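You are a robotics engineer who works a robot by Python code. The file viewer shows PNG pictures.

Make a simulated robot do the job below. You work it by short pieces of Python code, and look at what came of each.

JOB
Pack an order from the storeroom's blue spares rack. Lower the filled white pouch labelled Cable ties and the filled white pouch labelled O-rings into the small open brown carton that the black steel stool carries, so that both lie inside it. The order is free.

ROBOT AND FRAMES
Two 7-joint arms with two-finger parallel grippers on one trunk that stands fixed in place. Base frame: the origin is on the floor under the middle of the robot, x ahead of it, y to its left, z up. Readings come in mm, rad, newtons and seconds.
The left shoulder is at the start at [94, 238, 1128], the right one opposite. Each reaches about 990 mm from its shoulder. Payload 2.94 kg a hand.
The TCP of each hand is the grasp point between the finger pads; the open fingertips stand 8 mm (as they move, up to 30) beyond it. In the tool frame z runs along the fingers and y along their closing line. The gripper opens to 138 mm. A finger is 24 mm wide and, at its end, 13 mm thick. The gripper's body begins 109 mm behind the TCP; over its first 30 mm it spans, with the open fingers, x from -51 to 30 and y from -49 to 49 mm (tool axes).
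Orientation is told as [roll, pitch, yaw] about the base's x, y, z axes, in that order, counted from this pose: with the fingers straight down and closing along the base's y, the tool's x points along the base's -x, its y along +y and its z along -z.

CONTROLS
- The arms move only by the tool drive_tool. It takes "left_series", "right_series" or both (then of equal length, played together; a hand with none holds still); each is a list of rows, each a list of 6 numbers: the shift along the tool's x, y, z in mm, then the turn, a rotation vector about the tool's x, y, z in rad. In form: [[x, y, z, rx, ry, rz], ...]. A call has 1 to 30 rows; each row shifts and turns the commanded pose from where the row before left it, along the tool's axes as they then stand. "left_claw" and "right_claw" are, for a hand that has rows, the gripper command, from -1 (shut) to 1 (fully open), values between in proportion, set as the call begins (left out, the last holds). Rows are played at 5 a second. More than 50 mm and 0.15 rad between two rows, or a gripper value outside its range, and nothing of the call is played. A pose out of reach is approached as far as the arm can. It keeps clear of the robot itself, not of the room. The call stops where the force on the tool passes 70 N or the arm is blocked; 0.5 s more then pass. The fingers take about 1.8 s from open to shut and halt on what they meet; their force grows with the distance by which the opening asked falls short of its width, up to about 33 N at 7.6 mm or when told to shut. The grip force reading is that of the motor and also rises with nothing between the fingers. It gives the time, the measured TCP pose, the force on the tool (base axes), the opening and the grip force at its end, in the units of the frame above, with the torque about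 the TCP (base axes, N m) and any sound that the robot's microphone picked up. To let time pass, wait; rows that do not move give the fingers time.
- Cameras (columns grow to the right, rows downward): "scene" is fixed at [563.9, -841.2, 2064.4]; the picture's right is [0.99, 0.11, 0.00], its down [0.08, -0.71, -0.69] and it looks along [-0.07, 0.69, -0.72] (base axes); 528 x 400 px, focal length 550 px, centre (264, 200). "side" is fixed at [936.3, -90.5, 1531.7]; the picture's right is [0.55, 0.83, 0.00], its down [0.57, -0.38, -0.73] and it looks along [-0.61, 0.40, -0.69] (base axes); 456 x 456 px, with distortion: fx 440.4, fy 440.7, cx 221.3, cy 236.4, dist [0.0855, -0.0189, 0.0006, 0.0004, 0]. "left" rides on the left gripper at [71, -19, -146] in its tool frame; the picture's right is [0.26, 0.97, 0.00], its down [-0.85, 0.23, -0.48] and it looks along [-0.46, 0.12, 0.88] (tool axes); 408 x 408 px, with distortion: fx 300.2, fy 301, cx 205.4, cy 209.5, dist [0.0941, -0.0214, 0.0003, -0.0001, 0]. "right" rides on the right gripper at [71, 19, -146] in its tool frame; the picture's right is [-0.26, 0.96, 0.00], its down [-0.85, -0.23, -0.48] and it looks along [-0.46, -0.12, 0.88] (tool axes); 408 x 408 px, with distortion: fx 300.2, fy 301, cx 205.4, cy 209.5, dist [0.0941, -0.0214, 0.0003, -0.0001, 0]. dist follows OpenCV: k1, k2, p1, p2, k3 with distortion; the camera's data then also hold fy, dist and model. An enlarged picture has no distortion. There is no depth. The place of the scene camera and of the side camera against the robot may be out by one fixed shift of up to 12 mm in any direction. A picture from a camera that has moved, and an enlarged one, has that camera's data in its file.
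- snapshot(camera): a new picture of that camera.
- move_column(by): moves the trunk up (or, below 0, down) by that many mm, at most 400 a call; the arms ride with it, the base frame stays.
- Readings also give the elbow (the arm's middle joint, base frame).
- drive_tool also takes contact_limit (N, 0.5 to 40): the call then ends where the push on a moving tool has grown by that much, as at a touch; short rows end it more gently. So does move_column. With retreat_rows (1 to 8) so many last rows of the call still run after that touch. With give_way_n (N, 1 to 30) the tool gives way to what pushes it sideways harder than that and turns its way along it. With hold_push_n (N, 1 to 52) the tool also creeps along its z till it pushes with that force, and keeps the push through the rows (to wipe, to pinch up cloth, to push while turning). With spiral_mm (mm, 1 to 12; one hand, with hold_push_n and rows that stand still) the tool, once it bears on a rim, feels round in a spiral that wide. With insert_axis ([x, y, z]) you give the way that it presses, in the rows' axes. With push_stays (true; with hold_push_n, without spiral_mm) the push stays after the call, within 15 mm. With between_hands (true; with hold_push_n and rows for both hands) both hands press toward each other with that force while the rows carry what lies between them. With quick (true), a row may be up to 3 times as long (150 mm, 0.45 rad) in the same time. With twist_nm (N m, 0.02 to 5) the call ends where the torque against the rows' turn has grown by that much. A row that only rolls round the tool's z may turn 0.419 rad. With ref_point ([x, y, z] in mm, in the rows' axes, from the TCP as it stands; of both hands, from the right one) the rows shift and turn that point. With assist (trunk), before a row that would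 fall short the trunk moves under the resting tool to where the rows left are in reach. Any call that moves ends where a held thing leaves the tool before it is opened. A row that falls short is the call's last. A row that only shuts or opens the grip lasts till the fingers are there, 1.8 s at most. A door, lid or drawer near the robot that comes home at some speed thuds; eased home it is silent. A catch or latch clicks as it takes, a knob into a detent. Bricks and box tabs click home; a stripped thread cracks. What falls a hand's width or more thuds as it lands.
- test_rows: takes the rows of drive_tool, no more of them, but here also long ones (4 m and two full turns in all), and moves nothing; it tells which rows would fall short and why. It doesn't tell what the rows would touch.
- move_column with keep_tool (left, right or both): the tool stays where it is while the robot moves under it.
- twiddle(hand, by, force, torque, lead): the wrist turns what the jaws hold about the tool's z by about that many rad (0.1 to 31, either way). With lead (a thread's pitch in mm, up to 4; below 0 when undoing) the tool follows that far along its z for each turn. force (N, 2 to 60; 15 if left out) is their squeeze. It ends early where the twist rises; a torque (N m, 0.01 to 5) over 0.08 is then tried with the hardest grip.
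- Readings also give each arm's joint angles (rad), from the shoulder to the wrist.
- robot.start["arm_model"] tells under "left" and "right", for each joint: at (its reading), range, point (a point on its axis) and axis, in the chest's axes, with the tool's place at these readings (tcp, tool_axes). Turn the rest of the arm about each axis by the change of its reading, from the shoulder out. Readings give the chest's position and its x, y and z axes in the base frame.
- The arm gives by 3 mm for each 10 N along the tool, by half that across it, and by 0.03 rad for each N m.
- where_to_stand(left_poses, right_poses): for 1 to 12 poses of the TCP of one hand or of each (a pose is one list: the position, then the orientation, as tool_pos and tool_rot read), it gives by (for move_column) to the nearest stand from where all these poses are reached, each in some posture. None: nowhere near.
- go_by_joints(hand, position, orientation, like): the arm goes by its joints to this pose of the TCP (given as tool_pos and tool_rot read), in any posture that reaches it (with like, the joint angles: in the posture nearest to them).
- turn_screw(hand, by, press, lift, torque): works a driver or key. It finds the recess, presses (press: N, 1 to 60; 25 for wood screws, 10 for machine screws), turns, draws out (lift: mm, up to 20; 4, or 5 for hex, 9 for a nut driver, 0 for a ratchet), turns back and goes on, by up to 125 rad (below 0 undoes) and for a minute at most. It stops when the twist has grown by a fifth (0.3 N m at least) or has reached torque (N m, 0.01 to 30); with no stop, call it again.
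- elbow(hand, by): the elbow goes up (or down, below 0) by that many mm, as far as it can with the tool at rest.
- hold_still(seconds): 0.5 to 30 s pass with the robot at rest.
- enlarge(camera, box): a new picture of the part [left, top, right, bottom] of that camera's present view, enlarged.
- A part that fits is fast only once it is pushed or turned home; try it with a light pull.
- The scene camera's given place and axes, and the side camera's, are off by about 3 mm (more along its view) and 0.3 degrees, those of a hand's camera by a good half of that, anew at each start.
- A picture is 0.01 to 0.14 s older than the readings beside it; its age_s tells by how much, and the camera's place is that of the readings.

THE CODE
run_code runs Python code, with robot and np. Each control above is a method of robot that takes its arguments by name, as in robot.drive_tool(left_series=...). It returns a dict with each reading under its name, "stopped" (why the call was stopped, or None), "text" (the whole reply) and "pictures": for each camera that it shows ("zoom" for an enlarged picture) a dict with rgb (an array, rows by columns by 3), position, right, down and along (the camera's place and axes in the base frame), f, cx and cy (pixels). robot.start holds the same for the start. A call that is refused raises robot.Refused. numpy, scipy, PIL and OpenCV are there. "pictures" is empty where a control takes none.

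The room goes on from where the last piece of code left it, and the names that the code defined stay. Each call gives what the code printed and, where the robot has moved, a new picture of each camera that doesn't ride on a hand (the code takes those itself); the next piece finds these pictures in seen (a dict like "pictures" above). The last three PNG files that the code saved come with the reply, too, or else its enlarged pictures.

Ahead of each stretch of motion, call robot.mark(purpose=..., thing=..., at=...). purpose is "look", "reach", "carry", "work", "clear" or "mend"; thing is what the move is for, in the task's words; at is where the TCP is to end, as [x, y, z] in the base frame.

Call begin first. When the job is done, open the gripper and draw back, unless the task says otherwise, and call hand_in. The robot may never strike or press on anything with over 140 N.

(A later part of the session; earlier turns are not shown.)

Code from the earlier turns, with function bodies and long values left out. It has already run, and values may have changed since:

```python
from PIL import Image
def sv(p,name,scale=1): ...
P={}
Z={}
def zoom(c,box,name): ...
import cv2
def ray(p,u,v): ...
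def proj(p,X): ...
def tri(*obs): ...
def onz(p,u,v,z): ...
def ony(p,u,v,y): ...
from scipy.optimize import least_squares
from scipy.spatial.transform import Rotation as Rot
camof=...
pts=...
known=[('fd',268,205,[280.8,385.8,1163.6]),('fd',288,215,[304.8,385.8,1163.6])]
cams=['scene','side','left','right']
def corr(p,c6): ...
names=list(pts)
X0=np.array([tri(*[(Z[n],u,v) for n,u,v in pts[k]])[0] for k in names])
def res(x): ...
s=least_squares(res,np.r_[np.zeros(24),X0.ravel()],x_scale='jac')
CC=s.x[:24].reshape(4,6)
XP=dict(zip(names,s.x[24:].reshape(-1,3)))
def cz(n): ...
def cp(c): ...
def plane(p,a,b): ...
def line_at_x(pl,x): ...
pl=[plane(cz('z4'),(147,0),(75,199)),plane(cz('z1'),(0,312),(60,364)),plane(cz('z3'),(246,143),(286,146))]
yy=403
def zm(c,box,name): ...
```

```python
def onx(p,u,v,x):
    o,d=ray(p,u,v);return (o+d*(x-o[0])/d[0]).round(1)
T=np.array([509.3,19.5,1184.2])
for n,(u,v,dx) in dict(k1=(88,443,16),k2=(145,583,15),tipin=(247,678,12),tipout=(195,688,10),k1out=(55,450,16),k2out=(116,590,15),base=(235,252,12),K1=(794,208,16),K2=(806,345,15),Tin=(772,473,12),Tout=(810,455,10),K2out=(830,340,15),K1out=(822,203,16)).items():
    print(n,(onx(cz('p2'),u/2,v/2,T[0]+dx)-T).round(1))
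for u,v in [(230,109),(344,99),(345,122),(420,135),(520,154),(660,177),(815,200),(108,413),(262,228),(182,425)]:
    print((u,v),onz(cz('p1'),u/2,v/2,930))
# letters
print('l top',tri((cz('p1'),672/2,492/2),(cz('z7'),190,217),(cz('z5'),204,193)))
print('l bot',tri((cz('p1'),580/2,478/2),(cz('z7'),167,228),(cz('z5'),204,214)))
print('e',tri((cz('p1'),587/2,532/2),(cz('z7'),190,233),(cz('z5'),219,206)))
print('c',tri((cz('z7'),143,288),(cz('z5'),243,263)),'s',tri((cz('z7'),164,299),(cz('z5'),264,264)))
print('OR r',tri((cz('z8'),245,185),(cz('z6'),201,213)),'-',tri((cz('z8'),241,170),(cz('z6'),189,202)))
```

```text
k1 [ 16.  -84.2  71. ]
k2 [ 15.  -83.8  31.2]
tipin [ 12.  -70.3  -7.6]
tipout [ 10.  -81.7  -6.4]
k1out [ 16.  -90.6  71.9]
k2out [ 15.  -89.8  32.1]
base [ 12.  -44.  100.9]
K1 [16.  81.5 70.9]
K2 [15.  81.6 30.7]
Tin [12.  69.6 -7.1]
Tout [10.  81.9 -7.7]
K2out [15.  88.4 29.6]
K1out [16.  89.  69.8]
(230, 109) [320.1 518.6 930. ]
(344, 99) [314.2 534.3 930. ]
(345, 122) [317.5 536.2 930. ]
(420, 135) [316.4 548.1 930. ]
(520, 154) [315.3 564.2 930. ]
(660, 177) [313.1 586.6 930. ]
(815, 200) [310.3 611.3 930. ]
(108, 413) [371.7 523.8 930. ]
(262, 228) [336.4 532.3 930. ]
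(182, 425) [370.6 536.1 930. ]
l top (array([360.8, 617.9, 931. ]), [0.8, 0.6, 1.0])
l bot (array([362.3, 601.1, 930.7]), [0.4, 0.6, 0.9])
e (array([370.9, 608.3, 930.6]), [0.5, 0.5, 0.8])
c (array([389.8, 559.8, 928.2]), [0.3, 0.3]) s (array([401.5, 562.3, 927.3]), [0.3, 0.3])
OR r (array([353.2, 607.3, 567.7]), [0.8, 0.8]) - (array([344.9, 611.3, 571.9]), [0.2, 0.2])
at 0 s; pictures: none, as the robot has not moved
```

```python
AM=robot.start['arm_model']
def chest(r): return np.array(r['chest position'],float),np.array(r['chest axes'],float).T
CH0=chest(robot.start)
def rotm(a,t):
    K=np.array([[0,-a[2],a[1]],[a[2],0,-a[0]],[-a[1],a[0],0]]);return np.eye(3)+np.sin(t)*K+(1-np.cos(t))*K@K
MOD={h:dict(at=np.array(AM[h]['at']),pt=np.array(AM[h]['point']),ax=np.array([np.array(a)/np.linalg.norm(a) for a in AM[h]['axis']]),tcp=np.array(AM[h]['tcp']),R=np.array(AM[h]['tool_axes']).T,rng=np.array(AM[h]['range'])) for h in AM}
def fk(h,q,ch=CH0):
    m=MOD[h];Rm=ch[1].copy();t=ch[0].copy();ps=[];axs=[]
    for i in range(7):
        ps.append(Rm@m['pt'][i]+t);axs.append(Rm@m['ax'][i])
        Ri=rotm(m['ax'][i],q[i]-m['at'][i]);t=t+Rm@(m['pt'][i]-Ri@m['pt'][i]);Rm=Rm@Ri
    return Rm@m['tcp']+t,Rm@m['R'],np.array(ps),np.array(axs)
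R0=np.diag([-1.,1,-1])
def rpy2R(r): return Rot.from_euler('xyz',r).as_matrix()@R0
def R2rpy(Rm): return Rot.from_matrix(Rm@R0.T).as_euler('xyz')
def toolR(head,tilt,camtop=True):
    # head: horizontal heading (deg) of the fingers, tilt from vertical (deg)
    h=np.radians(head);t=np.radians(tilt);d=np.array([np.cos(h),np.sin(h),0])
    z=d*np.sin(t)-np.array([0,0,1])*np.cos(t);x=d*np.cos(t)+np.array([0,0,1])*np.sin(t)
    if not camtop:x=-x
    return np.c_[x,np.cross(z,x),z]
def ik(h,pos,Rm,q0,ch=CH0,w=1e-2):
    m=MOD[h];q0=np.clip(q0,m['rng'][:,0]+1e-3,m['rng'][:,1]-1e-3)
    def f(q):
        p,Rq,_,_=fk(h,q,ch);return np.r_[p-pos,300*Rot.from_matrix(Rq@Rm.T).as_rotvec(),w*(q-q0)]
    s=least_squares(f,q0,bounds=(m['rng'][:,0],m['rng'][:,1]),max_nfev=60)
    return s.x,np.linalg.norm(s.fun[:6])
for h in AM:
    p,Rm,ps,axs=fk(h,robot.start[h+'_joint angles']);print(h,p.round(1),R2rpy(Rm).round(3));print(ps.round(0));print(axs.round(2))
def spheres(h,q,ch=CH0,op=138):
    p,Rm,ps,axs=fk(h,q,ch);S=[]
    def seg(a,b,r,n,name):
        for s in np.linspace(0,1,n):S.append((a+(b-a)*s,r,name))
    seg(ps[1],ps[3],52,7,'upper')
    seg(ps[3]-25*axs[3],ps[3]+25*axs[3],62,2,'elbow')
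    off=(ps[4]-ps[5])@axs[5];w=ps[5]+axs[5]*off*1.05
    seg(ps[3],ps[4],50,3,'fore');seg(ps[4],w,45,6,'fore')
    seg(ps[5],w,52,3,'wrist');seg(ps[5],p-Rm[:,2]*190,42,3,'wrist')
    seg(p-Rm[:,2]*165-Rm[:,0]*10,p-Rm[:,2]*140-Rm[:,0]*10,62,2,'body')
    S.append((p+Rm@np.array([78,-20 if h=='left' else 20,-160]),28,'cam'))
    for sg in(-1,1): seg(p+Rm@np.array([0,sg*(op/2+12),-71]),p+Rm@np.array([0,sg*(op/2+12),-31]),13,2,'finger')
    return S
BOX={'up':([-600,419,1246],[478,830,1282]),'mid':([-600,419,884],[478,830,920]),'low':([-600,419,522],[478,830,558]),'post':([444,409,0],[484,449,2000]),'post2':([528,405,0],[568,445,2000]),'rack2':([530,412,0],[1500,830,2000]),'stool':([480,0,0],[800,330,570])}
def clear(S,B=BOX):
    best=(1e9,)
    C=np.array([s[0] for s in S]);r=np.array([s[1] for s in S])
    for k,(lo,hi) in B.items():
        d=np.linalg.norm(np.maximum(0,np.maximum(lo-C,C-hi)),axis=1)-r;i=d.argmin()
        if d[i]<best[0]:best=(round(float(d[i])),S[i][2],k)
    return best
def overlay(p,Ss,name,sc=2):
    im=cv2.resize(p['rgb'],None,fx=sc,fy=sc,interpolation=cv2.INTER_CUBIC)
    for c,r,n in Ss:
        z=(c-p['position'])@p['along']
        if z>50: cv2.circle(im,tuple((proj(p,c)*sc).astype(int)),int(r*p['f']/z*sc),(0,255,0),1)
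    Image.fromarray(im).save(name)
overlay(cp('scene'),spheres('left',robot.start['left_joint angles'])+spheres('right',robot.start['right_joint angles']),'a.png')
print(robot.test_rows(left_series=[[0,0,100,0,0,1.0]])['text'])
```

```text
left [ 292.2  317.5 1171.4] [ 0.    -0.    -0.002]
[[  72.  175. 1096.]
 [  94.  239. 1128.]
 [ 173.  167. 1162.]
 [ 369.   21. 1262.]
 [ 382.  114. 1328.]
 [ 292.  317. 1428.]
 [ 292.  317. 1373.]]
[[-0.04 -0.96 -0.29]
 [-0.54 -0.22  0.81]
 [-0.71  0.64 -0.3 ]
 [-0.63 -0.39  0.67]
 [ 0.1  -0.9  -0.43]
 [ 0.99  0.12  0.  ]
 [-0.   -0.    1.  ]]
right [ 509.    19.7 1183.4] [-0.001  0.001  0.001]
[[  72. -175. 1096.]
 [  95. -239. 1124.]
 [ 194. -262. 1173.]
 [ 427. -285. 1295.]
 [ 490. -205. 1349.]
 [ 509.   20. 1440.]
 [ 509.   20. 1385.]]
[[ 0.04 -0.96  0.29]
 [ 0.38 -0.26 -0.89]
 [ 0.88 -0.2   0.43]
 [-0.47 -0.2   0.86]
 [ 0.34  0.86  0.39]
 [-0.93  0.37  0.  ]
 [-0.   -0.   -1.  ]]
every row is in reach
at 0 s; pictures: scene, side, a.png
```

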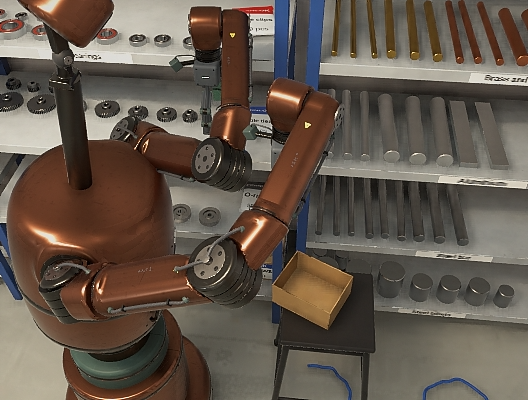

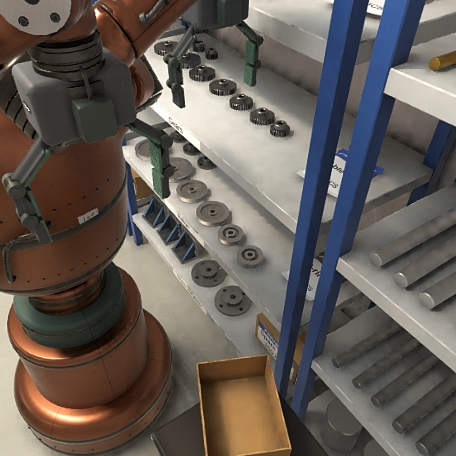

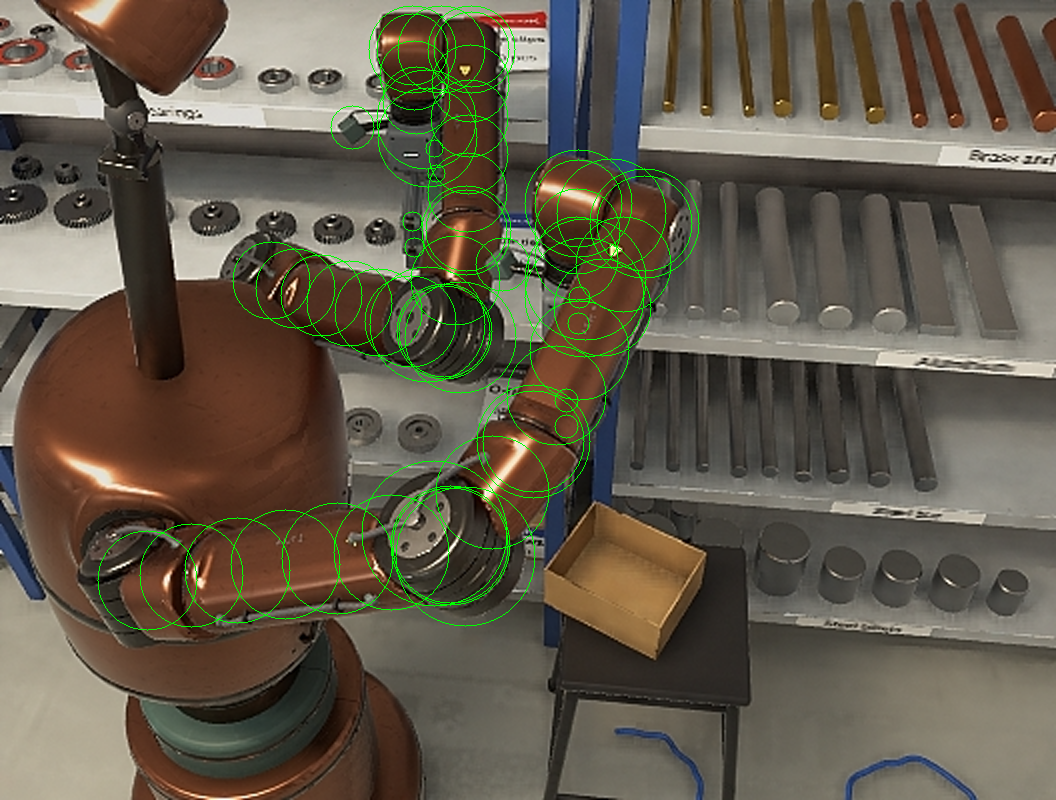

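```python
import time
rng=np.random.default_rng(0)
def body_clear(S,ch):
    # torso as vertical capsule in chest frame
    best=1e9
    for c,r,n in S:
        if n=='upper':continue
        l=ch[1].T@(c-ch[0]);z=np.clip(l[2],-300,0)
        d=np.linalg.norm(l-np.array([0,0,z]))-175-r;best=min(best,d)
    return round(best)
def search(h,pos,Rm,n=40,ch=CH0):
    out=[];m=MOD[h]
    for i in range(n):
        q,e=ik(h,pos,Rm,rng.uniform(m['rng'][:,0],m['rng'][:,1]),ch)
        if e<0.5:
            S=spheres(h,q,ch);out.append((clear([s for s in S if s[2] not in('finger','body')]),body_clear(S,ch),q,fk(h,q,ch)[2][3]))
    out.sort(key=lambda o:-min(o[0][0],o[1]));return out
t0=time.time()
for h in('left','right'):
  for tilt in(30,45,60):
    o=search(h,np.array([370,600,932.]),toolR(90,tilt),n=30)
    print(h,tilt,len(o),round(time.time()-t0))
    for c,b,q,e in o[:5]:print('   ',c,b,q.round(2),e.round(0))
```

```text
left 30 22 3
    (25, 'wrist', 'post') 205 [ 1.06  0.08  1.16  2.46  1.95  1.98 -0.35] [392. 246. 877.]
    (25, 'wrist', 'post') 194 [ 2.26  0.14  2.18  2.47  1.77  0.66 -0.66] [ 421.  141. 1283.]
    (22, 'fore', 'up') 236 [ 2.61  0.47  2.54  2.42  2.29  0.06 -1.23] [ 340.  225. 1412.]
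    (6, 'wrist', 'up') 344 [-0.51  1.63  0.8   2.02 -1.9   1.84  1.85] [  57.  621. 1146.]
    (6, 'wrist', 'up') 344 [-0.36  1.58  0.71  2.03 -1.95  1.92  1.82] [  59.  624. 1121.]
left 45 16 5
    (22, 'wrist', 'post') 171 [ 2.32  0.08  2.54  2.47  2.68  0.27 -1.27] [ 409.  110. 1287.]
    (22, 'wrist', 'post') 161 [ 2.25  0.01  2.44  2.51  2.44  0.39 -1.02] [ 416.   94. 1255.]
    (22, 'wrist', 'post') 242 [-0.33  1.65  0.35  2.49  1.01 -2.01 -0.79] [  77.  623. 1133.]
    (22, 'wrist', 'post') 161 [ 2.25  0.01  2.44  2.51  2.44  0.39 -1.02] [ 416.   94. 1255.]
    (-4, 'fore', 'up') 248 [ 2.64  0.53  2.43  2.47  0.51 -0.29  0.44] [ 327.  248. 1423.]
left 60 19 8
    (19, 'wrist', 'post') 171 [ 2.29  0.05  2.32  2.38 -0.29 -0.2   1.62] [ 411.  106. 1280.]
    (4, 'wrist', 'post') 149 [ 0.39  0.28  0.32  2.26 -0.93 -2.01 -2.48] [203. 350. 756.]
    (4, 'wrist', 'post') 145 [ 0.4   0.26  0.34  2.26 -0.94 -1.99 -2.49] [206. 344. 755.]
    (2, 'wrist', 'post') 135 [ 0.43  0.21  0.37  2.26 -0.98 -1.94 -2.53] [214. 326. 754.]
    (-25, 'wrist', 'post') 129 [ 2.03 -0.21  2.21  2.24 -1.38 -0.28  3.  ] [ 416.   46. 1154.]
right 30 0 10
right 45 0 11
right 60 18 13
    (28, 'wrist', 'post') 63 [ 2.12 -0.31 -1.75  1.09  0.84 -0.09 -1.89] [ 352.   34. 1157.]
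    (28, 'wrist', 'post') 28 [ 2.45 -0.38 -1.79  1.    2.75 -0.03  2.83] [ 284.   72. 1221.]
    (28, 'wrist', 'post') 28 [ 2.45 -0.38 -1.79  1.01  2.67 -0.01  2.91] [ 285.   72. 1222.]
    (28, 'wrist', 'post') 28 [ 2.45 -0.38 -1.79  1.    2.74 -0.02  2.85] [ 285.   72. 1221.]
    (28, 'wrist', 'post') 28 [ 2.45 -0.38 -1.8   1.02  2.65 -0.01  2.94] [ 285.   72. 1222.]
at 0 s; pictures: none, as the robot has not moved
```

```python
def jac(h,q,ch):
    p,Rm,ps,axs=fk(h,q,ch);J=np.r_[np.cross(axs,p-ps).T,300*axs.T];return p,Rm,J
def dik(h,pos,Rm,q,ch,it=40):
    m=MOD[h];q=np.array(q,float);lo,hi=m['rng'].T
    for i in range(it):
        p,Rq,J=jac(h,q,ch);e=np.r_[pos-p,300*Rot.from_matrix(Rm@Rq.T).as_rotvec()]
        if np.linalg.norm(e)<0.05:break
        free=np.ones(7,bool)
        for k in range(3):
            Jf=J*free;dq=Jf.T@np.linalg.solve(Jf@Jf.T+25*np.eye(6),e)
            bad=((q<=lo+1e-6)&(dq<0))|((q>=hi-1e-6)&(dq>0))
            if not bad.any():break
            free&=~bad
        dq*=min(1,0.5/max(np.abs(dq).max(),1e-9));q=np.clip(q+dq,lo,hi)
    return q,np.linalg.norm(e)
def margin(h,q):
    lo,hi=MOD[h]['rng'].T;return round(float(np.minimum(q-lo,hi-q).min()),2)
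def chv(up,bow):
    return np.array([359.5*np.sin(bow),0.5,743.2+359.5*np.cos(bow)+up]),rotm([0,1,0],bow)
def search(h,pos,Rm,n=40,ch=CH0):
    out=[];m=MOD[h]
    for i in range(n):
        q,e=dik(h,pos,Rm,rng.uniform(m['rng'][:,0],m['rng'][:,1]),ch)
        if e<0.5:
            S=spheres(h,q,ch);out.append((clear([s for s in S if s[2] not in('finger','body')]),body_clear(S,ch),q,fk(h,q,ch)[2][3]))
    return out
t0=time.time()
for up in(0,150,250,361,511):
    o=search('left',np.array([370,600,932.]),toolR(90,40),n=250,ch=chv(up,0.147))
    o=[a for a in o if a[0][0]>10 and a[1]>0];o.sort(key=lambda a:(a[2][4]>0,a[2][0]))
    print(up,len(o),round(time.time()-t0))
    last=None
    for c,b,q,e in o:
        if last is None or np.abs(q-last).max()>0.25: print('   ',c,b,q.round(2),e.round(0),margin('left',q));last=q
```

```text
0 20 1
    (11, 'wrist', 'post') 312 [-0.24  1.61  0.55  2.13 -2.09  1.99  1.9 ] [  78.  624. 1123.] 0.02
    (12, 'wrist', 'post') 312 [ 2.79  2.23 -2.55  2.17 -2.19  1.95  1.88] [  70.  612. 1131.] 0.02
    (18, 'elbow', 'up') 252 [-0.46  1.65  0.52  2.46  1.1  -1.94 -0.83] [  65.  622. 1141.] 0.06
    (22, 'wrist', 'post') 173 [ 2.27  0.06  2.36  2.51  2.18  0.45 -0.88] [ 415.  110. 1273.] 0.0
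    (22, 'wrist', 'post') 187 [ 2.38  0.17  2.5   2.48  2.45  0.27 -1.16] [ 399.  135. 1320.] 0.04
150 32 3
    (15, 'upper', 'up') 319 [-0.08  1.19  0.24  2.15 -2.58  2.    1.78] [  62.  600. 1113.] 0.01
    (12, 'upper', 'up') 265 [-0.12  1.23 -0.1   2.35  0.53 -1.99 -0.96] [  56.  602. 1118.] 0.02
    (12, 'fore', 'mid') 99 [0.27 0.11 0.8  2.38 2.59 1.97 0.47] [147. 309. 881.] 0.04
    (22, 'wrist', 'post') 64 [ 0.48 -0.12  1.02  2.41  2.42  1.75  0.22] [212. 216. 896.] 0.1
    (22, 'wrist', 'post') 58 [ 0.74 -0.28  1.29  2.43  2.34  1.52  0.02] [274. 147. 939.] 0.08
    (22, 'wrist', 'post') 164 [ 1.84 -0.07  2.51  2.38  2.62  0.6  -0.87] [ 448.  109. 1248.] 0.05
250 39 5
    (16, 'upper', 'up') 228 [-0.09  0.68 -0.05  2.11 -0.04 -1.92 -1.41] [  28.  485. 1057.] 0.09
    (15, 'wrist', 'post') 141 [-0.02  0.39  0.13  2.06 -0.31 -1.87 -1.74] [  45.  394. 1001.] 0.14
    (22, 'wrist', 'post') 132 [-0.    0.31  0.54  2.18  2.86  1.85  0.98] [ 46. 380. 995.] 0.0
    (22, 'wrist', 'post') 56 [0.12 0.04 0.73 2.22 2.66 1.72 0.69] [ 88. 284. 972.] 0.2
    (22, 'wrist', 'post') 12 [ 0.33 -0.2   1.    2.25  2.52  1.52  0.42] [153. 192. 982.] 0.2
    (22, 'wrist', 'post') 7 [ 0.63 -0.37  1.35  2.27  2.46  1.29  0.18] [ 229.  124. 1024.] 0.04
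    (22, 'wrist', 'post') 72 [ 1.15 -0.39  1.97  2.27  2.49  0.95 -0.19] [ 337.   80. 1122.] 0.01
    (22, 'wrist', 'post') 125 [ 1.46 -0.26  2.35  2.24  2.63  0.71 -0.52] [ 400.   88. 1205.] 0.14
    (22, 'wrist', 'post') 155 [ 1.61 -0.14  2.56  2.2   2.8   0.56 -0.81] [ 432.  110. 1259.] 0.0
361 36 6
    (22, 'wrist', 'post') 139 [-0.08  0.4   0.01  1.82 -0.31 -1.62 -1.53] [  21.  395. 1114.] 0.39
    (11, 'wrist', 'post') 54 [ 0.    0.11  0.27  1.78 -0.53 -1.5  -1.82] [  50.  300. 1085.] 0.51
    (22, 'wrist', 'post') 124 [-0.07  0.31  0.41  1.93  2.86  1.6   1.19] [  21.  377. 1107.] 0.0
    (22, 'wrist', 'post') 51 [0.01 0.07 0.62 1.97 2.7  1.49 0.94] [  47.  292. 1085.] 0.16
    (22, 'wrist', 'post') 69 [ 1.11 -0.36  2.15  2.    2.63  0.67 -0.21] [ 331.   92. 1219.] 0.04
    (22, 'wrist', 'post') 106 [ 1.27 -0.27  2.38  1.97  2.76  0.54 -0.48] [ 371.  103. 1257.] 0.1
511 39 8
    (17, 'elbow', 'up') 70 [ 0.03  0.17  0.16  1.3  -0.56 -1.17 -1.48] [  59.  316. 1237.] 0.57
    (20, 'wrist', 'post') 30 [ 0.1   0.    0.42  1.28 -0.72 -1.06 -1.65] [  84.  263. 1231.] 0.41
    (11, 'wrist', 'post') 7 [ 0.22 -0.14  0.72  1.26 -0.89 -0.92 -1.81] [ 123.  213. 1236.] 0.26
    (22, 'wrist', 'post') 121 [ 1.09 -0.12  2.53  1.36 -2.86  0.12 -1.16] [ 356.  169. 1359.] 0.0
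    (17, 'wrist', 'post') 133 [ 1.12 -0.09  2.55  1.27 -2.35  0.03 -1.71] [ 365.  179. 1366.] 0.02
    (13, 'elbow', 'up') 77 [0.01 0.16 0.47 1.51 2.68 1.18 1.27] [  51.  322. 1239.] 0.19
    (22, 'wrist', 'post') 27 [ 0.11 -0.04  0.75  1.54  2.55  1.05  1.04] [  80.  254. 1231.] 0.31
    (22, 'wrist', 'post') 3 [ 0.27 -0.21  1.09  1.56  2.46  0.88  0.8 ] [ 131.  194. 1239.] 0.19
    (22, 'wrist', 'post') 56 [ 0.88 -0.27  2.1   1.54  2.6   0.38 -0.03] [ 291.  140. 1313.] 0.13
    (22, 'wrist', 'post') 80 [ 0.97 -0.23  2.28  1.5   2.76  0.29 -0.31] [ 318.  147. 1331.] 0.1
at 0 s; pictures: none, as the robot has not moved
```

```python
qL0=np.array(robot.start['left_joint angles']);qR0=np.array(robot.start['right_joint angles'])
SR=spheres('right',qR0)
def armclear(S,S2):
    C=np.array([s[0] for s in S]);r=np.array([s[1] for s in S]);C2=np.array([s[0] for s in S2]);r2=np.array([s[1] for s in S2])
    return round((np.linalg.norm(C[:,None]-C2[None],axis=2)-r[:,None]-r2[None]).min())
BOX['carton']=([469,60,570],[720,292,660])
def report(q,ch=CH0,SR=SR,tag=''):
    p,Rm,ps,_=fk('left',q,ch);S=spheres('left',q,ch)
    print(tag,p.round(0),q.round(2),'el',ps[3].round(0),clear(S),'body',body_clear(S,ch),'R',armclear(S,SR),'m',margin('left',q))
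for tilt in(30,35,40,45):
    qg,e=dik('left',np.array([370,600,572.]),toolR(88,tilt),np.array([-0.05,0.3,0.1,1.8,-0.4,-1.55,-1.65]),CH0);report(qg,tag=tilt)
q=qg
for w in [(365,590,610),(340,500,630),(335,400,640),(335,320,660),(335,320,720)]:
    q,e=dik('left',np.array(w,float),toolR(88,40),q,CH0);report(q,tag=round(e))
qpre=q
print('joint linear')
for s in np.linspace(0,1,11):report(qL0+(qpre-qL0)*s)
```

```text
30 [370. 600. 572.] [-0.05  0.3   0.2   1.86 -0.18 -1.63 -1.77] el [ 33. 368. 742.] (15, 'wrist', 'post') body 115 R 385 m 0.38
35 [370. 600. 572.] [-0.06  0.3   0.15  1.84 -0.28 -1.59 -1.72] el [ 27. 364. 741.] (20, 'wrist', 'post') body 110 R 386 m 0.42
40 [370. 600. 572.] [-0.07  0.29  0.1   1.82 -0.39 -1.56 -1.66] el [ 22. 360. 741.] (24, 'body', 'post') body 106 R 386 m 0.45
45 [370. 600. 572.] [-0.08  0.29  0.06  1.78 -0.49 -1.53 -1.6 ] el [ 19. 357. 740.] (21, 'body', 'post') body 103 R 386 m 0.48
0 [365. 590. 610.] [-0.08  0.29  0.11  1.93 -0.39 -1.66 -1.71] el [ 21. 359. 740.] (25, 'wrist', 'mid') body 105 R 386 m 0.35
0 [340. 500. 630.] [-0.13  0.17 -0.05  2.1  -0.55 -1.79 -1.68] el [ -2. 311. 733.] (12, 'finger', 'post') body 59 R 386 m 0.22
0 [335. 400. 640.] [-0.13  0.05 -0.26  2.13 -0.75 -1.9  -1.62] el [ -2. 259. 728.] (30, 'finger', 'post') body 9 R 374 m 0.1
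0 [335. 320. 660.] [-0.1  -0.07 -0.42  2.12 -0.91 -2.01 -1.6 ] el [ 11. 212. 727.] (46, 'finger', 'carton') body -36 R 339 m 0.0
0 [335. 320. 720.] [-0.05 -0.24 -0.32  2.21 -1.11 -1.99 -1.86] el [ 32. 151. 736.] (87, 'finger', 'carton') body -96 R 287 m 0.01
joint linear
 [ 292.  318. 1171.] [ 2.29 -0.21  1.33  2.12 -2.31 -2.01 -1.69] el [ 369.   21. 1262.] (8, 'finger', 'up') body 113 R 1 m -0.0
 [ 315.  343. 1145.] [ 2.05 -0.22  1.17  2.13 -2.19 -2.01 -1.71] el [ 405.   38. 1193.] (7, 'finger', 'up') body 121 R 33 m -0.0
 [ 334.  368. 1120.] [ 1.82 -0.22  1.    2.14 -2.07 -2.01 -1.72] el [ 424.   57. 1118.] (21, 'finger', 'up') body 129 R 13 m -0.0
 [ 353.  390. 1094.] [ 1.59 -0.22  0.84  2.15 -1.95 -2.01 -1.74] el [ 426.   76. 1041.] (35, 'body', 'up') body 136 R 41 m 0.0
 [ 371.  407. 1066.] [ 1.35 -0.22  0.67  2.16 -1.83 -2.   -1.76] el [409.  96. 965.] (37, 'body', 'post') body 137 R 68 m 0.0
 [ 388.  416. 1031.] [ 1.12 -0.23  0.5   2.17 -1.71 -2.   -1.78] el [376. 114. 895.] (6, 'finger', 'post') body 119 R 73 m 0.0
 [403. 418. 987.] [ 0.88 -0.23  0.34  2.17 -1.59 -2.   -1.79] el [326. 130. 834.] (-13, 'finger', 'post') body 86 R 74 m 0.01
 [410. 409. 931.] [ 0.65 -0.23  0.17  2.18 -1.47 -2.   -1.81] el [264. 142. 785.] (-13, 'finger', 'post') body 40 R 115 m 0.01
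 [404. 391. 865.] [ 0.42 -0.24  0.01  2.19 -1.35 -2.   -1.83] el [191. 150. 751.] (7, 'finger', 'post') body -14 R 171 m 0.01
 [381. 361. 792.] [ 0.18 -0.24 -0.16  2.2  -1.23 -2.   -1.84] el [113. 153. 735.] (47, 'finger', 'post') body -64 R 228 m 0.01
 [335. 320. 720.] [-0.05 -0.24 -0.32  2.21 -1.11 -1.99 -1.86] el [ 32. 151. 736.] (87, 'finger', 'carton') body -96 R 287 m 0.01
at 0 s; pictures: none, as the robot has not moved
```

```python
def rings(p,name,R,sc=2):
    im=cv2.resize(p['rgb'],None,fx=sc,fy=sc,interpolation=cv2.INTER_CUBIC)
    for pts3 in R:
        cv2.polylines(im,[np.array([proj(p,x)*sc for x in pts3]).astype(np.int32)],True,(0,255,0),1)
    Image.fromarray(im).save(name)
a=np.linspace(0,2*np.pi,40)
RR=[(CH0[0]+(CH0[1]@np.c_[cx+rx*np.cos(a),ry*np.sin(a),z+0*a].T).T) for cx,rx,ry,z in[(10,150,160,60),(10,170,180,-50),(10,160,160,-280)]]
RR+=[np.c_[r*np.cos(a),r*np.sin(a),z+0*a] for r,z in[(130,620),(180,480),(280,150)]]
rings(cp('scene'),'a.png',RR);rings(cp('side'),'b.png',RR)
```

```text
at 0 s; pictures: a.png, b.png
```

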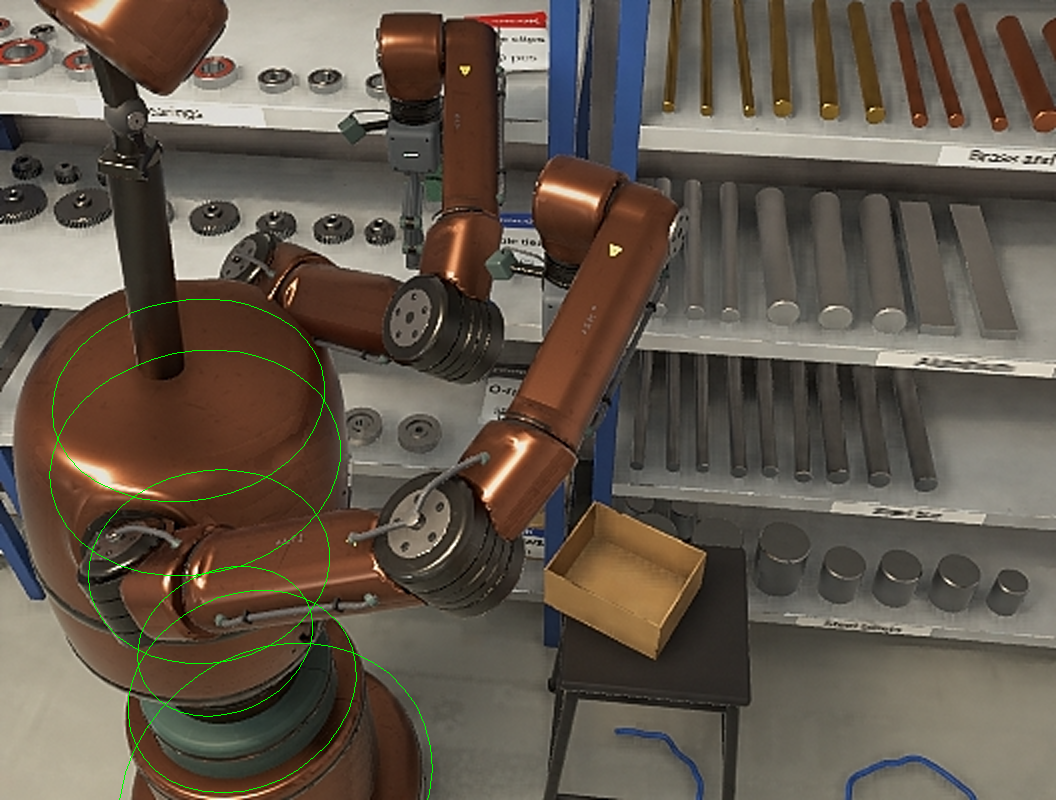

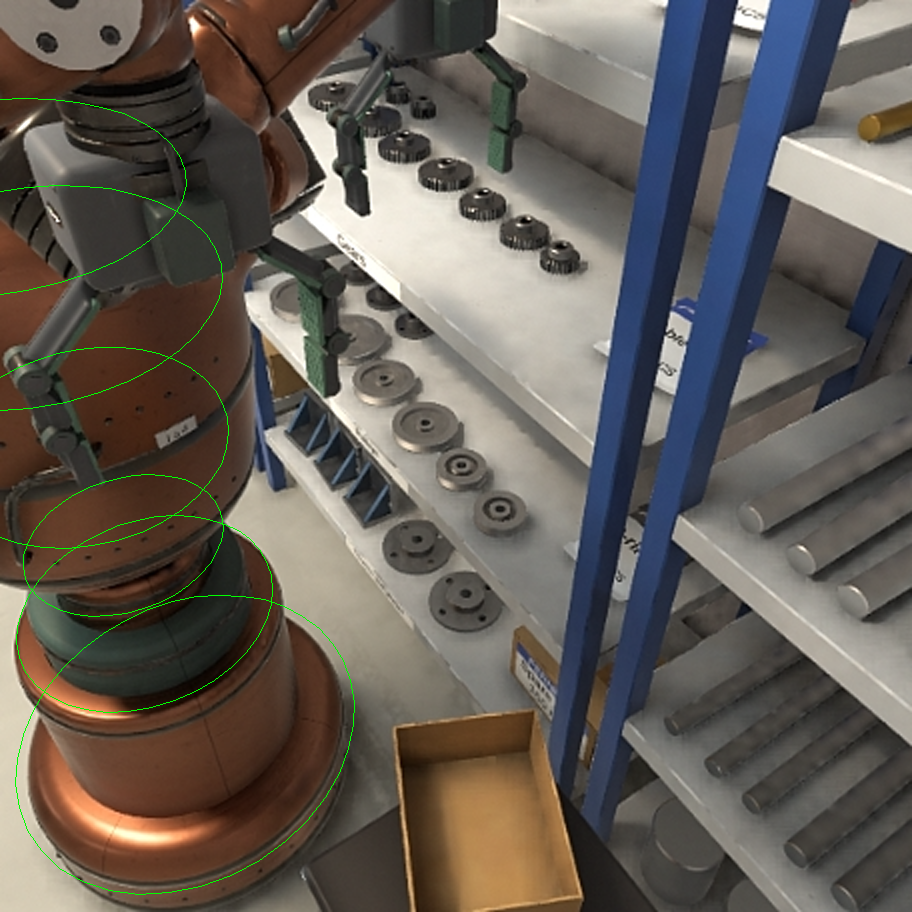

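```python
def body_clear(S,ch):
    best=1e9
    for c,r,n in S:
        if n=='upper':continue
        l=ch[1].T@(c-ch[0]);dz=max(0,l[2]-20,-280-l[2]);dr=max(0,np.hypot(l[0]+5,l[1])-150)
        best=min(best,np.hypot(dz,dr)-55-r)
    return round(best)
def manifold(pos,Rm,q,ch,step=0.08,n=25):
    q,e=dik('left',pos,Rm,q,ch)
    if e>1:return []
    out=[q]
    for sg in(1,-1):
        qq=q.copy();v0=None
        for i in range(n):
            v=np.linalg.svd(jac('left',qq,ch)[2])[2][-1]
            if v0 is None: v=v*sg
            elif v@v0<0:v=-v
            v0=v;q2,e=dik('left',pos,Rm,np.clip(qq+step*v,*MOD['left']['rng'].T),ch)
            if e>1 or np.linalg.norm(q2-qq)<step*.3:break
            qq=q2;out.append(qq) if sg>0 else out.insert(0,qq)
    return out
def score(q,ch,SRr):
    S=spheres('left',q,ch);A=[s for s in S if s[2] not in('finger','body','cam')]
    return min(clear(A)[0]*1.5,body_clear(S,ch),armclear(S,SRr),margin('left',q)*200)
def follow(W,q,ch):
    SRr=spheres('right',qR0,ch);Q=[]
    for w in W:
        M=manifold(np.array(w[:3],float),toolR(w[3],w[4]),q,ch)
        if not M:print('fail',w);continue
        sc=[score(m,ch,SRr)-3*np.linalg.norm(m-q) for m in M];q=M[int(np.argmax(sc))];report(q,ch,SRr,tag=w[3:]);Q.append(q)
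    return Q
for up,bow in((400,.147),(464,.147),(400,0),(460,0)):
    print(up,bow);zs=919
    follow([(370,600,zs+14,90,35),(360,580,zs+45,88,38),(335,490,zs+50,85,38),(335,400,zs+50,75,35),(350,330,zs+50,60,35),(420,270,zs+60,30,35),(520,220,zs+60,0,35),(593,176,zs+60,-25,35)],np.array([-0.05,0.3,0.1,1.8,-0.4,-1.55,-1.65]),chv(up,bow))
```

```text
400 0.147
(90, 35) [370. 600. 933.] [-0.06  0.32  0.09  1.73 -0.28 -1.52 -1.6 ] el [  28.  370. 1143.] (21, 'wrist', 'post') body 98 R 386 m 0.48
(88, 38) [360. 580. 964.] [-0.11  0.3   0.05  1.86 -0.35 -1.58 -1.61] el [   9.  363. 1144.] (27, 'wrist', 'up') body 91 R 386 m 0.42
(85, 38) [335. 490. 969.] [-0.2   0.24 -0.14  2.   -0.47 -1.66 -1.54] el [ -28.  334. 1144.] (19, 'finger', 'post') body 66 R 386 m 0.34
(75, 35) [335. 400. 969.] [-0.24  0.24 -0.36  2.09 -0.52 -1.69 -1.54] el [ -45.  325. 1147.] (46, 'finger', 'post') body 60 R 385 m 0.32
(60, 35) [350. 330. 969.] [-0.21  0.34 -0.6   2.12 -0.53 -1.68 -1.53] el [ -37.  357. 1153.] (35, 'upper', 'up') body 38 R 385 m 0.33
(30, 35) [420. 270. 979.] [-0.15  0.36 -0.62  2.13 -0.45 -1.45 -1.94] el [ -13.  364. 1148.] (32, 'upper', 'up') body 41 R 386 m 0.38
(0, 35) [520. 220. 979.] [ 0.01  0.31 -0.49  2.04 -0.13 -1.25 -2.54] el [  50.  350. 1135.] (48, 'upper', 'up') body 85 R 385 m 0.47
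(-25, 35) [593. 176. 979.] [ 0.23  0.43 -0.5   1.9   0.28 -1.14 -2.9 ] el [ 140.  388. 1152.] (13, 'upper', 'up') body 131 R 384 m 0.1
464 0.147
(90, 35) [370. 600. 933.] [-0.01  0.19  0.19  1.52 -0.4  -1.32 -1.64] el [  46.  327. 1193.] (19, 'wrist', 'post') body 65 R 385 m 0.59
(88, 38) [360. 580. 964.] [-0.07  0.16  0.14  1.65 -0.47 -1.38 -1.65] el [  22.  314. 1193.] (27, 'wrist', 'up') body 53 R 386 m 0.56
(85, 38) [335. 490. 969.] [-0.2   0.16 -0.11  1.81 -0.53 -1.48 -1.5 ] el [ -27.  306. 1202.] (19, 'finger', 'post') body 44 R 386 m 0.53
(75, 35) [335. 400. 969.] [-0.25  0.2  -0.34  1.9  -0.55 -1.52 -1.47] el [ -48.  311. 1209.] (29, 'elbow', 'up') body 49 R 385 m 0.49
(60, 35) [350. 330. 969.] [-0.26  0.21 -0.51  1.92 -0.61 -1.45 -1.55] el [ -54.  312. 1211.] (29, 'elbow', 'up') body 52 R 385 m 0.55
(30, 35) [420. 270. 979.] [-0.22  0.19 -0.51  1.93 -0.54 -1.21 -2.03] el [ -40.  305. 1206.] (39, 'elbow', 'up') body 45 R 385 m 0.58
(0, 35) [520. 220. 979.] [-0.03  0.21 -0.44  1.85 -0.18 -1.06 -2.6 ] el [  34.  316. 1192.] (33, 'elbow', 'up') body 56 R 385 m 0.4
(-25, 35) [593. 176. 979.] [ 0.2   0.34 -0.47  1.73  0.24 -1.   -3.  ] el [ 125.  356. 1203.] (-7, 'elbow', 'up') body 102 R 385 m 0.0
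400 0
(90, 35) [370. 600. 933.] [-0.06  0.32  0.05  1.58 -0.29 -1.51 -1.6 ] el [  29.  368. 1147.] (21, 'wrist', 'post') body 96 R 386 m 0.5
(88, 38) [360. 580. 964.] [-0.11  0.3   0.01  1.71 -0.36 -1.58 -1.62] el [   9.  361. 1144.] (27, 'wrist', 'up') body 89 R 386 m 0.43
(85, 38) [335. 490. 969.] [-0.2   0.24 -0.16  1.87 -0.46 -1.67 -1.55] el [ -28.  332. 1139.] (19, 'finger', 'post') body 64 R 386 m 0.34
(75, 35) [335. 400. 969.] [-0.23  0.27 -0.39  1.98 -0.45 -1.72 -1.51] el [ -43.  335. 1142.] (46, 'finger', 'post') body 69 R 385 m 0.29
(60, 35) [350. 330. 969.] [-0.22  0.32 -0.59  2.01 -0.47 -1.68 -1.55] el [ -40.  349. 1145.] (44, 'upper', 'up') body 51 R 385 m 0.33
(30, 35) [420. 270. 979.] [-0.16  0.33 -0.61  2.02 -0.38 -1.45 -1.98] el [ -18.  353. 1144.] (42, 'upper', 'up') body 52 R 386 m 0.5
(0, 35) [520. 220. 979.] [-0.01  0.27 -0.48  1.89 -0.08 -1.23 -2.58] el [  43.  335. 1138.] (57, 'upper', 'up') body 72 R 385 m 0.42
(-25, 35) [593. 176. 979.] [ 0.22  0.41 -0.55  1.73  0.34 -1.09 -2.92] el [ 134.  380. 1169.] (7, 'elbow', 'up') body 124 R 385 m 0.08
460 0
(90, 35) [370. 600. 933.] [-0.01  0.2   0.16  1.37 -0.42 -1.32 -1.63] el [  46.  328. 1196.] (18, 'elbow', 'up') body 66 R 385 m 0.6
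(88, 38) [360. 580. 964.] [-0.07  0.17  0.12  1.52 -0.49 -1.38 -1.65] el [  22.  315. 1193.] (27, 'wrist', 'up') body 53 R 386 m 0.57
(85, 38) [335. 490. 969.] [-0.2   0.16 -0.13  1.69 -0.52 -1.5  -1.52] el [ -27.  306. 1194.] (19, 'finger', 'post') body 44 R 386 m 0.51
(75, 35) [335. 400. 969.] [-0.25  0.19 -0.35  1.8  -0.51 -1.54 -1.49] el [ -49.  307. 1198.] (37, 'elbow', 'up') body 46 R 385 m 0.47
(60, 35) [350. 330. 969.] [-0.27  0.2  -0.51  1.82 -0.56 -1.47 -1.58] el [ -57.  306. 1199.] (39, 'elbow', 'up') body 47 R 385 m 0.53
(30, 35) [420. 270. 979.] [-0.22  0.21 -0.53  1.83 -0.47 -1.24 -2.02] el [ -39.  311. 1197.] (37, 'elbow', 'up') body 50 R 385 m 0.61
(0, 35) [520. 220. 979.] [-0.04  0.22 -0.46  1.72 -0.13 -1.06 -2.59] el [  34.  316. 1193.] (32, 'elbow', 'up') body 56 R 385 m 0.41
(-25, 35) [593. 176. 979.] [ 0.2   0.34 -0.53  1.56  0.31 -0.95 -3.  ] el [ 125.  355. 1217.] (-13, 'elbow', 'up') body 101 R 385 m 0.01
at 0 s; pictures: none, as the robot has not moved
```

```python
_tR=toolR
def toolR(head,tilt,camtop=False): return _tR(head,tilt,camtop)
from scipy.interpolate import PchipInterpolator, CubicSpline
def path(W,step=28,astep=0.09,ease=True):
    W=np.array(W,float);d=np.diff(W,axis=0)
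    L=np.maximum(np.linalg.norm(d[:,:3],axis=1)/step,np.radians(np.linalg.norm(d[:,3:5],axis=1))/astep)
    s=np.r_[0,np.cumsum(np.maximum(L,1e-3))];n=max(2,int(np.ceil(s[-1]*(1.2 if ease else 1))))
    u=np.linspace(0,1,n+1)
    if ease:
        um=(u[1:]+u[:-1])/2;v=np.minimum(1,np.minimum(um,1-um)/0.2+0.15);u=np.r_[0,np.cumsum(v)]/v.sum()
    return PchipInterpolator(s,W)(u[1:]*s[-1])
def torows(Wp,p,Rm):
    rows=[];p=np.array(p,float)
    for w in Wp:
        R2=toolR(w[3],w[4]);rows.append([float(x) for x in np.r_[Rm.T@(w[:3]-p),Rot.from_matrix(Rm.T@R2).as_rotvec()]]);p=np.array(w[:3]);Rm=R2
    return rows
def sim(Wp,q,ch,every=3):
    SRr=spheres('right',qR0,ch)
    for i,w in enumerate(Wp):
        q,e=dik('left',w[:3],toolR(w[3],w[4]),q,ch)
        if i%every==0 or i==len(Wp)-1:report(q,ch,SRr,tag='%d e%.0f'%(i,e))
    return q
w0=[292.8,316.8,1171.6,0,0]
p0=np.array(robot.start['left_tool_pos']);Rs=rpy2R(robot.start['left_tool_rot'])
for w1 in([350,330,1020,60,10],[430,290,1020,30,10],[340,400,1000,80,20]):
    Wp=np.r_[path([w0,w1]),path([w1,np.array(w1)-[0,0,400,0,0]])]
    print(w1);sim(Wp,qL0,CH0,4)
    r=robot.test_rows(left_series=torows(np.array([w1,np.array(w1)-[0,0,400,0,0],[335,490,569,85,38],[370,600,533,90,35]]),p0,Rs));print(r)
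```

```text
[350, 330, 1020, 60, 10]
0 e0 [ 294.  317. 1168.] [ 2.28 -0.22  1.34  2.12 -2.3  -2.01 -1.65] el [ 368.   19. 1260.] (9, 'finger', 'up') body 119 R 2 m 0.0
4 e0 [ 310.  321. 1125.] [ 2.16 -0.24  1.3   2.21 -2.18 -2.01 -1.39] el [ 387.   22. 1219.] (35, 'body', 'up') body 106 R 25 m 0.0
8 e0 [ 328.  325. 1078.] [ 2.   -0.3   1.25  2.28 -2.03 -2.01 -1.06] el [ 397.   19. 1163.] (37, 'body', 'up') body 88 R 40 m 0.0
12 e0 [ 346.  329. 1031.] [ 1.83 -0.39  1.19  2.33 -1.88 -2.   -0.66] el [ 392.    9. 1100.] (53, 'body', 'up') body 68 R 46 m 0.01
16 e6 [349. 335. 999.] [ 1.72 -0.4   1.17  2.37 -1.79 -2.01 -0.58] el [ 392.   15. 1063.] (65, 'wrist', 'up') body 69 R 64 m 0.0
20 e35 [344. 357. 908.] [ 1.51 -0.4   1.27  2.44 -1.52 -2.01 -0.59] el [388.  37. 996.] (16, 'finger', 'mid') body 82 R 130 m 0.0
24 e66 [342. 378. 814.] [ 1.31 -0.4   1.41  2.42 -1.2  -2.01 -0.54] el [370.  58. 932.] (-13, 'body', 'mid') body 79 R 211 m 0.0
28 e4 [350. 333. 690.] [ 1.99 -0.4   2.57  2.32 -1.03 -1.   -0.63] el [ 379.   -7. 1107.] (43, 'body', 'mid') body 53 R 87 m 0.0
32 e9 [351. 337. 620.] [ 1.82 -0.4   2.57  2.19 -0.89 -0.98 -0.64] el [ 385.    9. 1053.] (38, 'finger', 'carton') body 63 R 123 m 0.0
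{'stopped': None, 'text': 'left hand would fall short: row 2, 3 (row 2: joint 2, 3 at its end (1 is at the shoulder); short by 75.0 mm and 0.0 rad; another posture of the arm reaches the last pose; with assist the robot looks for a place from which the rows are in reach)', 'left hand would fall short': 'row 2, 3 (row 2: joint 2, 3 at its end (1 is at the shoulder); short by 75.0 mm and 0.0 rad; another posture of the arm reaches the last pose; with assist the robot looks for a place from which the rows are in reach)', 'pictures': {}}
[430, 290, 1020, 30, 10]
0 e0 [ 300.  315. 1163.] [ 2.28 -0.23  1.35  2.13 -2.28 -2.01 -1.63] el [ 367.   16. 1256.] (13, 'finger', 'up') body 116 R 3 m 0.0
4 e0 [ 370.  302. 1086.] [ 2.1  -0.38  1.37  2.18 -1.97 -2.01 -1.19] el [ 370.  -11. 1178.] (57, 'body', 'up') body 71 R 35 m 0.0
8 e31 [ 431.  315. 1028.] [ 1.91 -0.4   1.35  2.14 -1.7  -2.01 -0.84] el [ 385.    0. 1118.] (35, 'body', 'post') body 66 R 22 m 0.0
12 e49 [431. 329. 962.] [ 1.76 -0.4   1.37  2.2  -1.54 -2.01 -0.88] el [ 393.   15. 1070.] (17, 'body', 'post') body 72 R 53 m 0.0
16 e75 [432. 348. 864.] [ 1.53 -0.4   1.43  2.22 -1.28 -2.01 -0.87] el [389.  37. 997.] (-13, 'finger', 'mid') body 85 R 133 m 0.0
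20 e99 [447. 368. 760.] [ 1.22 -0.4   1.34  2.1  -0.97 -2.01 -0.7 ] el [358.  66. 907.] (-40, 'body', 'post') body 71 R 232 m 0.0
24 e0 [430. 290. 642.] [ 0.21 -0.4   0.2   2.16 -0.5  -1.9   0.14] el [117. 105. 751.] (0, 'finger', 'carton') body -73 R 284 m 0.0
26 e0 [430. 290. 620.] [ 0.17 -0.4   0.2   2.12 -0.48 -1.84  0.16] el [106. 106. 750.] (-10, 'finger', 'carton') body -70 R 305 m 0.0
{'stopped': None, 'text': 'left hand would fall short: row 2, 3 (row 2: joint 2, 3 at its end (1 is at the shoulder); short by 187.0 mm and 0.0 rad; another posture of the arm reaches the last pose; with assist the robot looks for a place from which the rows are in reach)', 'left hand would fall short': 'row 2, 3 (row 2: joint 2, 3 at its end (1 is at the shoulder); short by 187.0 mm and 0.0 rad; another posture of the arm reaches the last pose; with assist the robot looks for a place from which the rows are in reach)', 'pictures': {}}
[340, 400, 1000, 80, 20]
0 e0 [ 294.  318. 1169.] [ 2.28 -0.21  1.34  2.12 -2.3  -2.01 -1.66] el [ 369.   21. 1261.] (8, 'finger', 'up') body 120 R 2 m 0.0
4 e0 [ 303.  334. 1136.] [ 2.18 -0.19  1.29  2.2  -2.19 -1.99 -1.46] el [ 391.   36. 1236.] (23, 'body', 'up') body 120 R 16 m 0.02
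8 e0 [ 314.  354. 1096.] [ 2.05 -0.19  1.23  2.28 -2.06 -1.96 -1.19] el [ 411.   48. 1193.] (11, 'body', 'up') body 115 R 27 m 0.04
12 e0 [ 325.  373. 1056.] [ 1.89 -0.23  1.18  2.35 -1.92 -1.93 -0.87] el [ 421.   51. 1136.] (13, 'body', 'up') body 105 R 37 m 0.08
16 e0 [ 336.  392. 1016.] [ 1.71 -0.3   1.14  2.38 -1.79 -1.88 -0.47] el [ 413.   45. 1068.] (35, 'body', 'up') body 92 R 57 m 0.1
20 e0 [340. 400. 992.] [ 1.62 -0.35  1.13  2.38 -1.73 -1.85 -0.28] el [ 403.   39. 1035.] (29, 'finger', 'post') body 87 R 80 m 0.05
24 e0 [340. 400. 904.] [ 1.18 -0.4   0.93  2.45 -1.45 -2.   -0.13] el [355.  63. 907.] (7, 'finger', 'mid') body 67 R 169 m 0.0
28 e31 [349. 429. 801.] [ 0.73 -0.4   0.76  2.4  -1.05 -2.01  0.2 ] el [263.  94. 805.] (-29, 'body', 'mid') body 5 R 235 m 0.0
32 e0 [340. 400. 696.] [ 0.2  -0.4   0.35  2.34 -0.75 -1.92  0.67] el [113. 110. 749.] (10, 'body', 'mid') body -70 R 297 m 0.0
36 e0 [340. 400. 608.] [ 0.02 -0.4   0.31  2.18 -0.63 -1.68  0.84] el [ 58. 112. 747.] (29, 'finger', 'post') body -59 R 362 m 0.0
37 e0 [340. 400. 600.] [ 0.01 -0.4   0.31  2.16 -0.63 -1.66  0.85] el [ 55. 112. 747.] (29, 'finger', 'post') body -59 R 362 m 0.0
{'stopped': None, 'text': 'every row is in reach', 'every row is in reach': '', 'pictures': {}}
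at 0 s; pictures: scene, side
```

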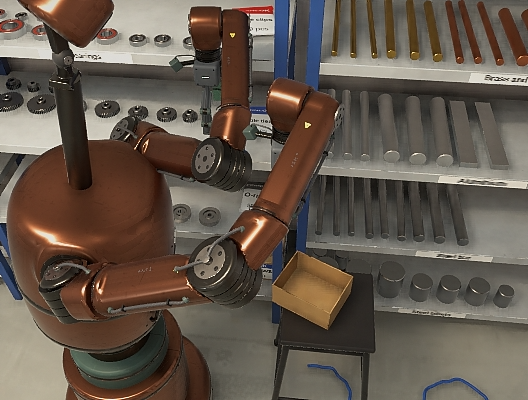

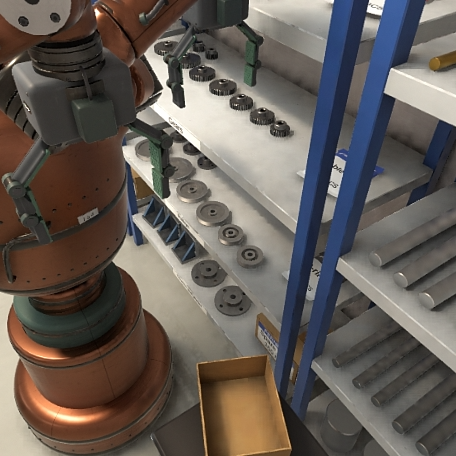

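```python
def swivel(q,ch):
    _,_,ps,_=fk('left',q,ch);a=ps[5]-ps[1];a/=np.linalg.norm(a);d=np.array([0,0,-1.]);d-=a*(d@a);d/=np.linalg.norm(d)
    e=ps[3]-ps[1];return np.degrees(np.arctan2(e@np.cross(a,d),e@d))
def table(w,bow=.147):
    print(w);q=np.array([0.8,-0.1,0.4,2.3,-0.8,-1.9,0.3])
    for up in(0,80,160,240,320,400):
        ch=chv(up,bow if up else .147);SRr=spheres('right',qR0,ch)
        M=[]
        for q0 in([1.6,-.3,1.1,2.35,-1.7,-1.8,-.3],[0.6,0,0.2,2.3,-0.5,-1.9,0.6],[0,.3,-.2,2.0,-0.4,-1.7,1.4]):
            M+=manifold(np.array(w[:3],float),toolR(w[3],w[4]),np.array(q0),ch,n=30)
        row={}
        for m in M:
            if m[5]>0 or m[4]>1.5:continue
            k=int(round(swivel(m,ch)/10));row[k]=max(row.get(k,-999),score(m,ch,SRr))
        print('%4d'%up,' '.join('%4d'%row[k] if k in row else '   .' for k in range(-12,7)))
print('    ',' '.join('%4d'%(10*k) for k in range(-12,7)));print(swivel(qL0,CH0))
for w in([335,470,1000,80,38],[335,500,1000,70,50],[345,540,1000,90,40],[345,540,1010,90,60],[520,330,1050,20,45],[560,300,1100,0,60]):table(w)
```

```text
-120 -110 -100  -90  -80  -70  -60  -50  -40  -30  -20  -10    0   10   20   30   40   50   60
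-77.83733630569849
[335, 470, 1000, 80, 38]
   0    .    .    .    .    .    .    8   12   14    2    .    .    .    .    .    .    .    .    .
  80    .    .    .    .    .    .    .    .    2    4    .    .    .    .    .    .    .    .    .
 160    .    .    .    .    .    .    .    .    .  -27  -13    .    .    .    .    .    .    .    .
 240    .    .    .    .    .    .    .    .    .  -71  -43  -11    2    .    .    .    .    .    .
 320    .    .    .    .    .    .    .    .    .    .  -41  -24    7   30   22   10    0    .    .
 400    .    .    .    .    .    .    .    .    .    .  -43  -26    0   40   61   49  -16  -78  -78
[335, 500, 1000, 70, 50]
   0    .    .    .    .    .    .    .    .    .    .    .    .    .    .    .    .    .    .    .
  80    .    .    .    .    .    .    .    .    .    .    .    .    .    .    .    .    .    .    .
 160    .    .    .    .    .    .    .    .    .    .    .    .    .    .    .    .    .    .    .
 240    .    .    .    .    .    .    .    .    .    .  -44  -28    2   16   14   12    8    4    .
 320    .    .    .    .    .    .    .    .    .    .  -49  -36   -6   33   50   50   34  -15  -66
 400    .    .    .    .    .    .    .    .    .    .  -50  -39  -15   28   61   52    0  -63  -78
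[345, 540, 1000, 90, 40]
   0   -6   -9  -10  -13  -15  -16  -16  -15  -15  -13    .    .    .    .    .    .    .    .    .
  80  -15  -16  -16  -15  -13  -12  -10   -7   -4    1    0    .    .    .    .    .    .    .    .
 160    .    .    .    .    .    .    .    4   12   19   21    4    .    .    .    .    .    .    .
 240    .    .    .    .    .    .    .    .    .  -26  -12    9   17    .    .    .    .    .    .
 320    .    .    .    .    .    .    .    .    .  -57  -37  -10   18   21   21   12    2    .    .
 400    .    .    .    .    .    .    .    .    .  -61  -40  -18   10   21   21   21  -10  -64  -78
[345, 540, 1010, 90, 60]
   0    .    .    .    .    .    .    .    0   22   28   28   28    0    .    .    .    .    .    .
  80    .    .    .    .    .    .    .    .    2    8   25   30   18    .    .    .    .    .    .
 160    .    .    .    .    .    .    .    .    .  -54  -28    6   28   16    .    .    .    .    .
 240    .    .    .    .    .    .    .    .    .  -66  -44  -12   19   38   20    .    .    .    .
 320    .    .    .    .    .    .    .    .    .  -59  -39  -21   13   50   48   28    4    .    .
 400    .    .    .    .    .    .    .    .    .  -55  -38  -20    9   43   66   56    1  -57  -78
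[520, 330, 1050, 20, 45]
   0    .    .    .    .    .    .    .    .    .    .    .    .    .    .    .    .    .    .    .
  80    .    .    .    .    .    .    .    .    .    .    .    .    .    .    .    .    .    .    .
 160    .    .    .    .    .    .    .    .    .  -23    2    2    .    .    .    .    .    .    .
 240    .    .    .    .    .    .    .    .    .  -74  -38    0   14   12   10    6    4    0    .
 320    .    .    .    .    .    .    .    .    .  -63  -42  -12   26   38   38   36   19  -37  -75
 400    .    .    .    .    .    .    .    .    .  -59  -36  -15   18   58   72   36  -37  -76  -78
[560, 300, 1100, 0, 60]
   0    .    .    .    .    .    .    .    .    .    .    .    .    .    .    .    .    .    .    .
  80    .    .    .    .    .    .    .    .    .    .    .    .    .    .    .    .    .    .    .
 160    .    .    .    .    .    .    .    .    .    .    .    .    .    .    .    .    .    .    .
 240    .    .    .    .    .    .    .    .    .  -67  -48    .    .    .    .    .    .    .    .
 320    .    .    .    .    .    .    .    .    .  -65  -44  -15   21   28   28   30   19  -31  -78
 400    .    .    .    .    .    .    .    .    .  -59  -40  -20   11   52   66   34  -24  -75  -78
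at 0 s; pictures: none, as the robot has not moved
```

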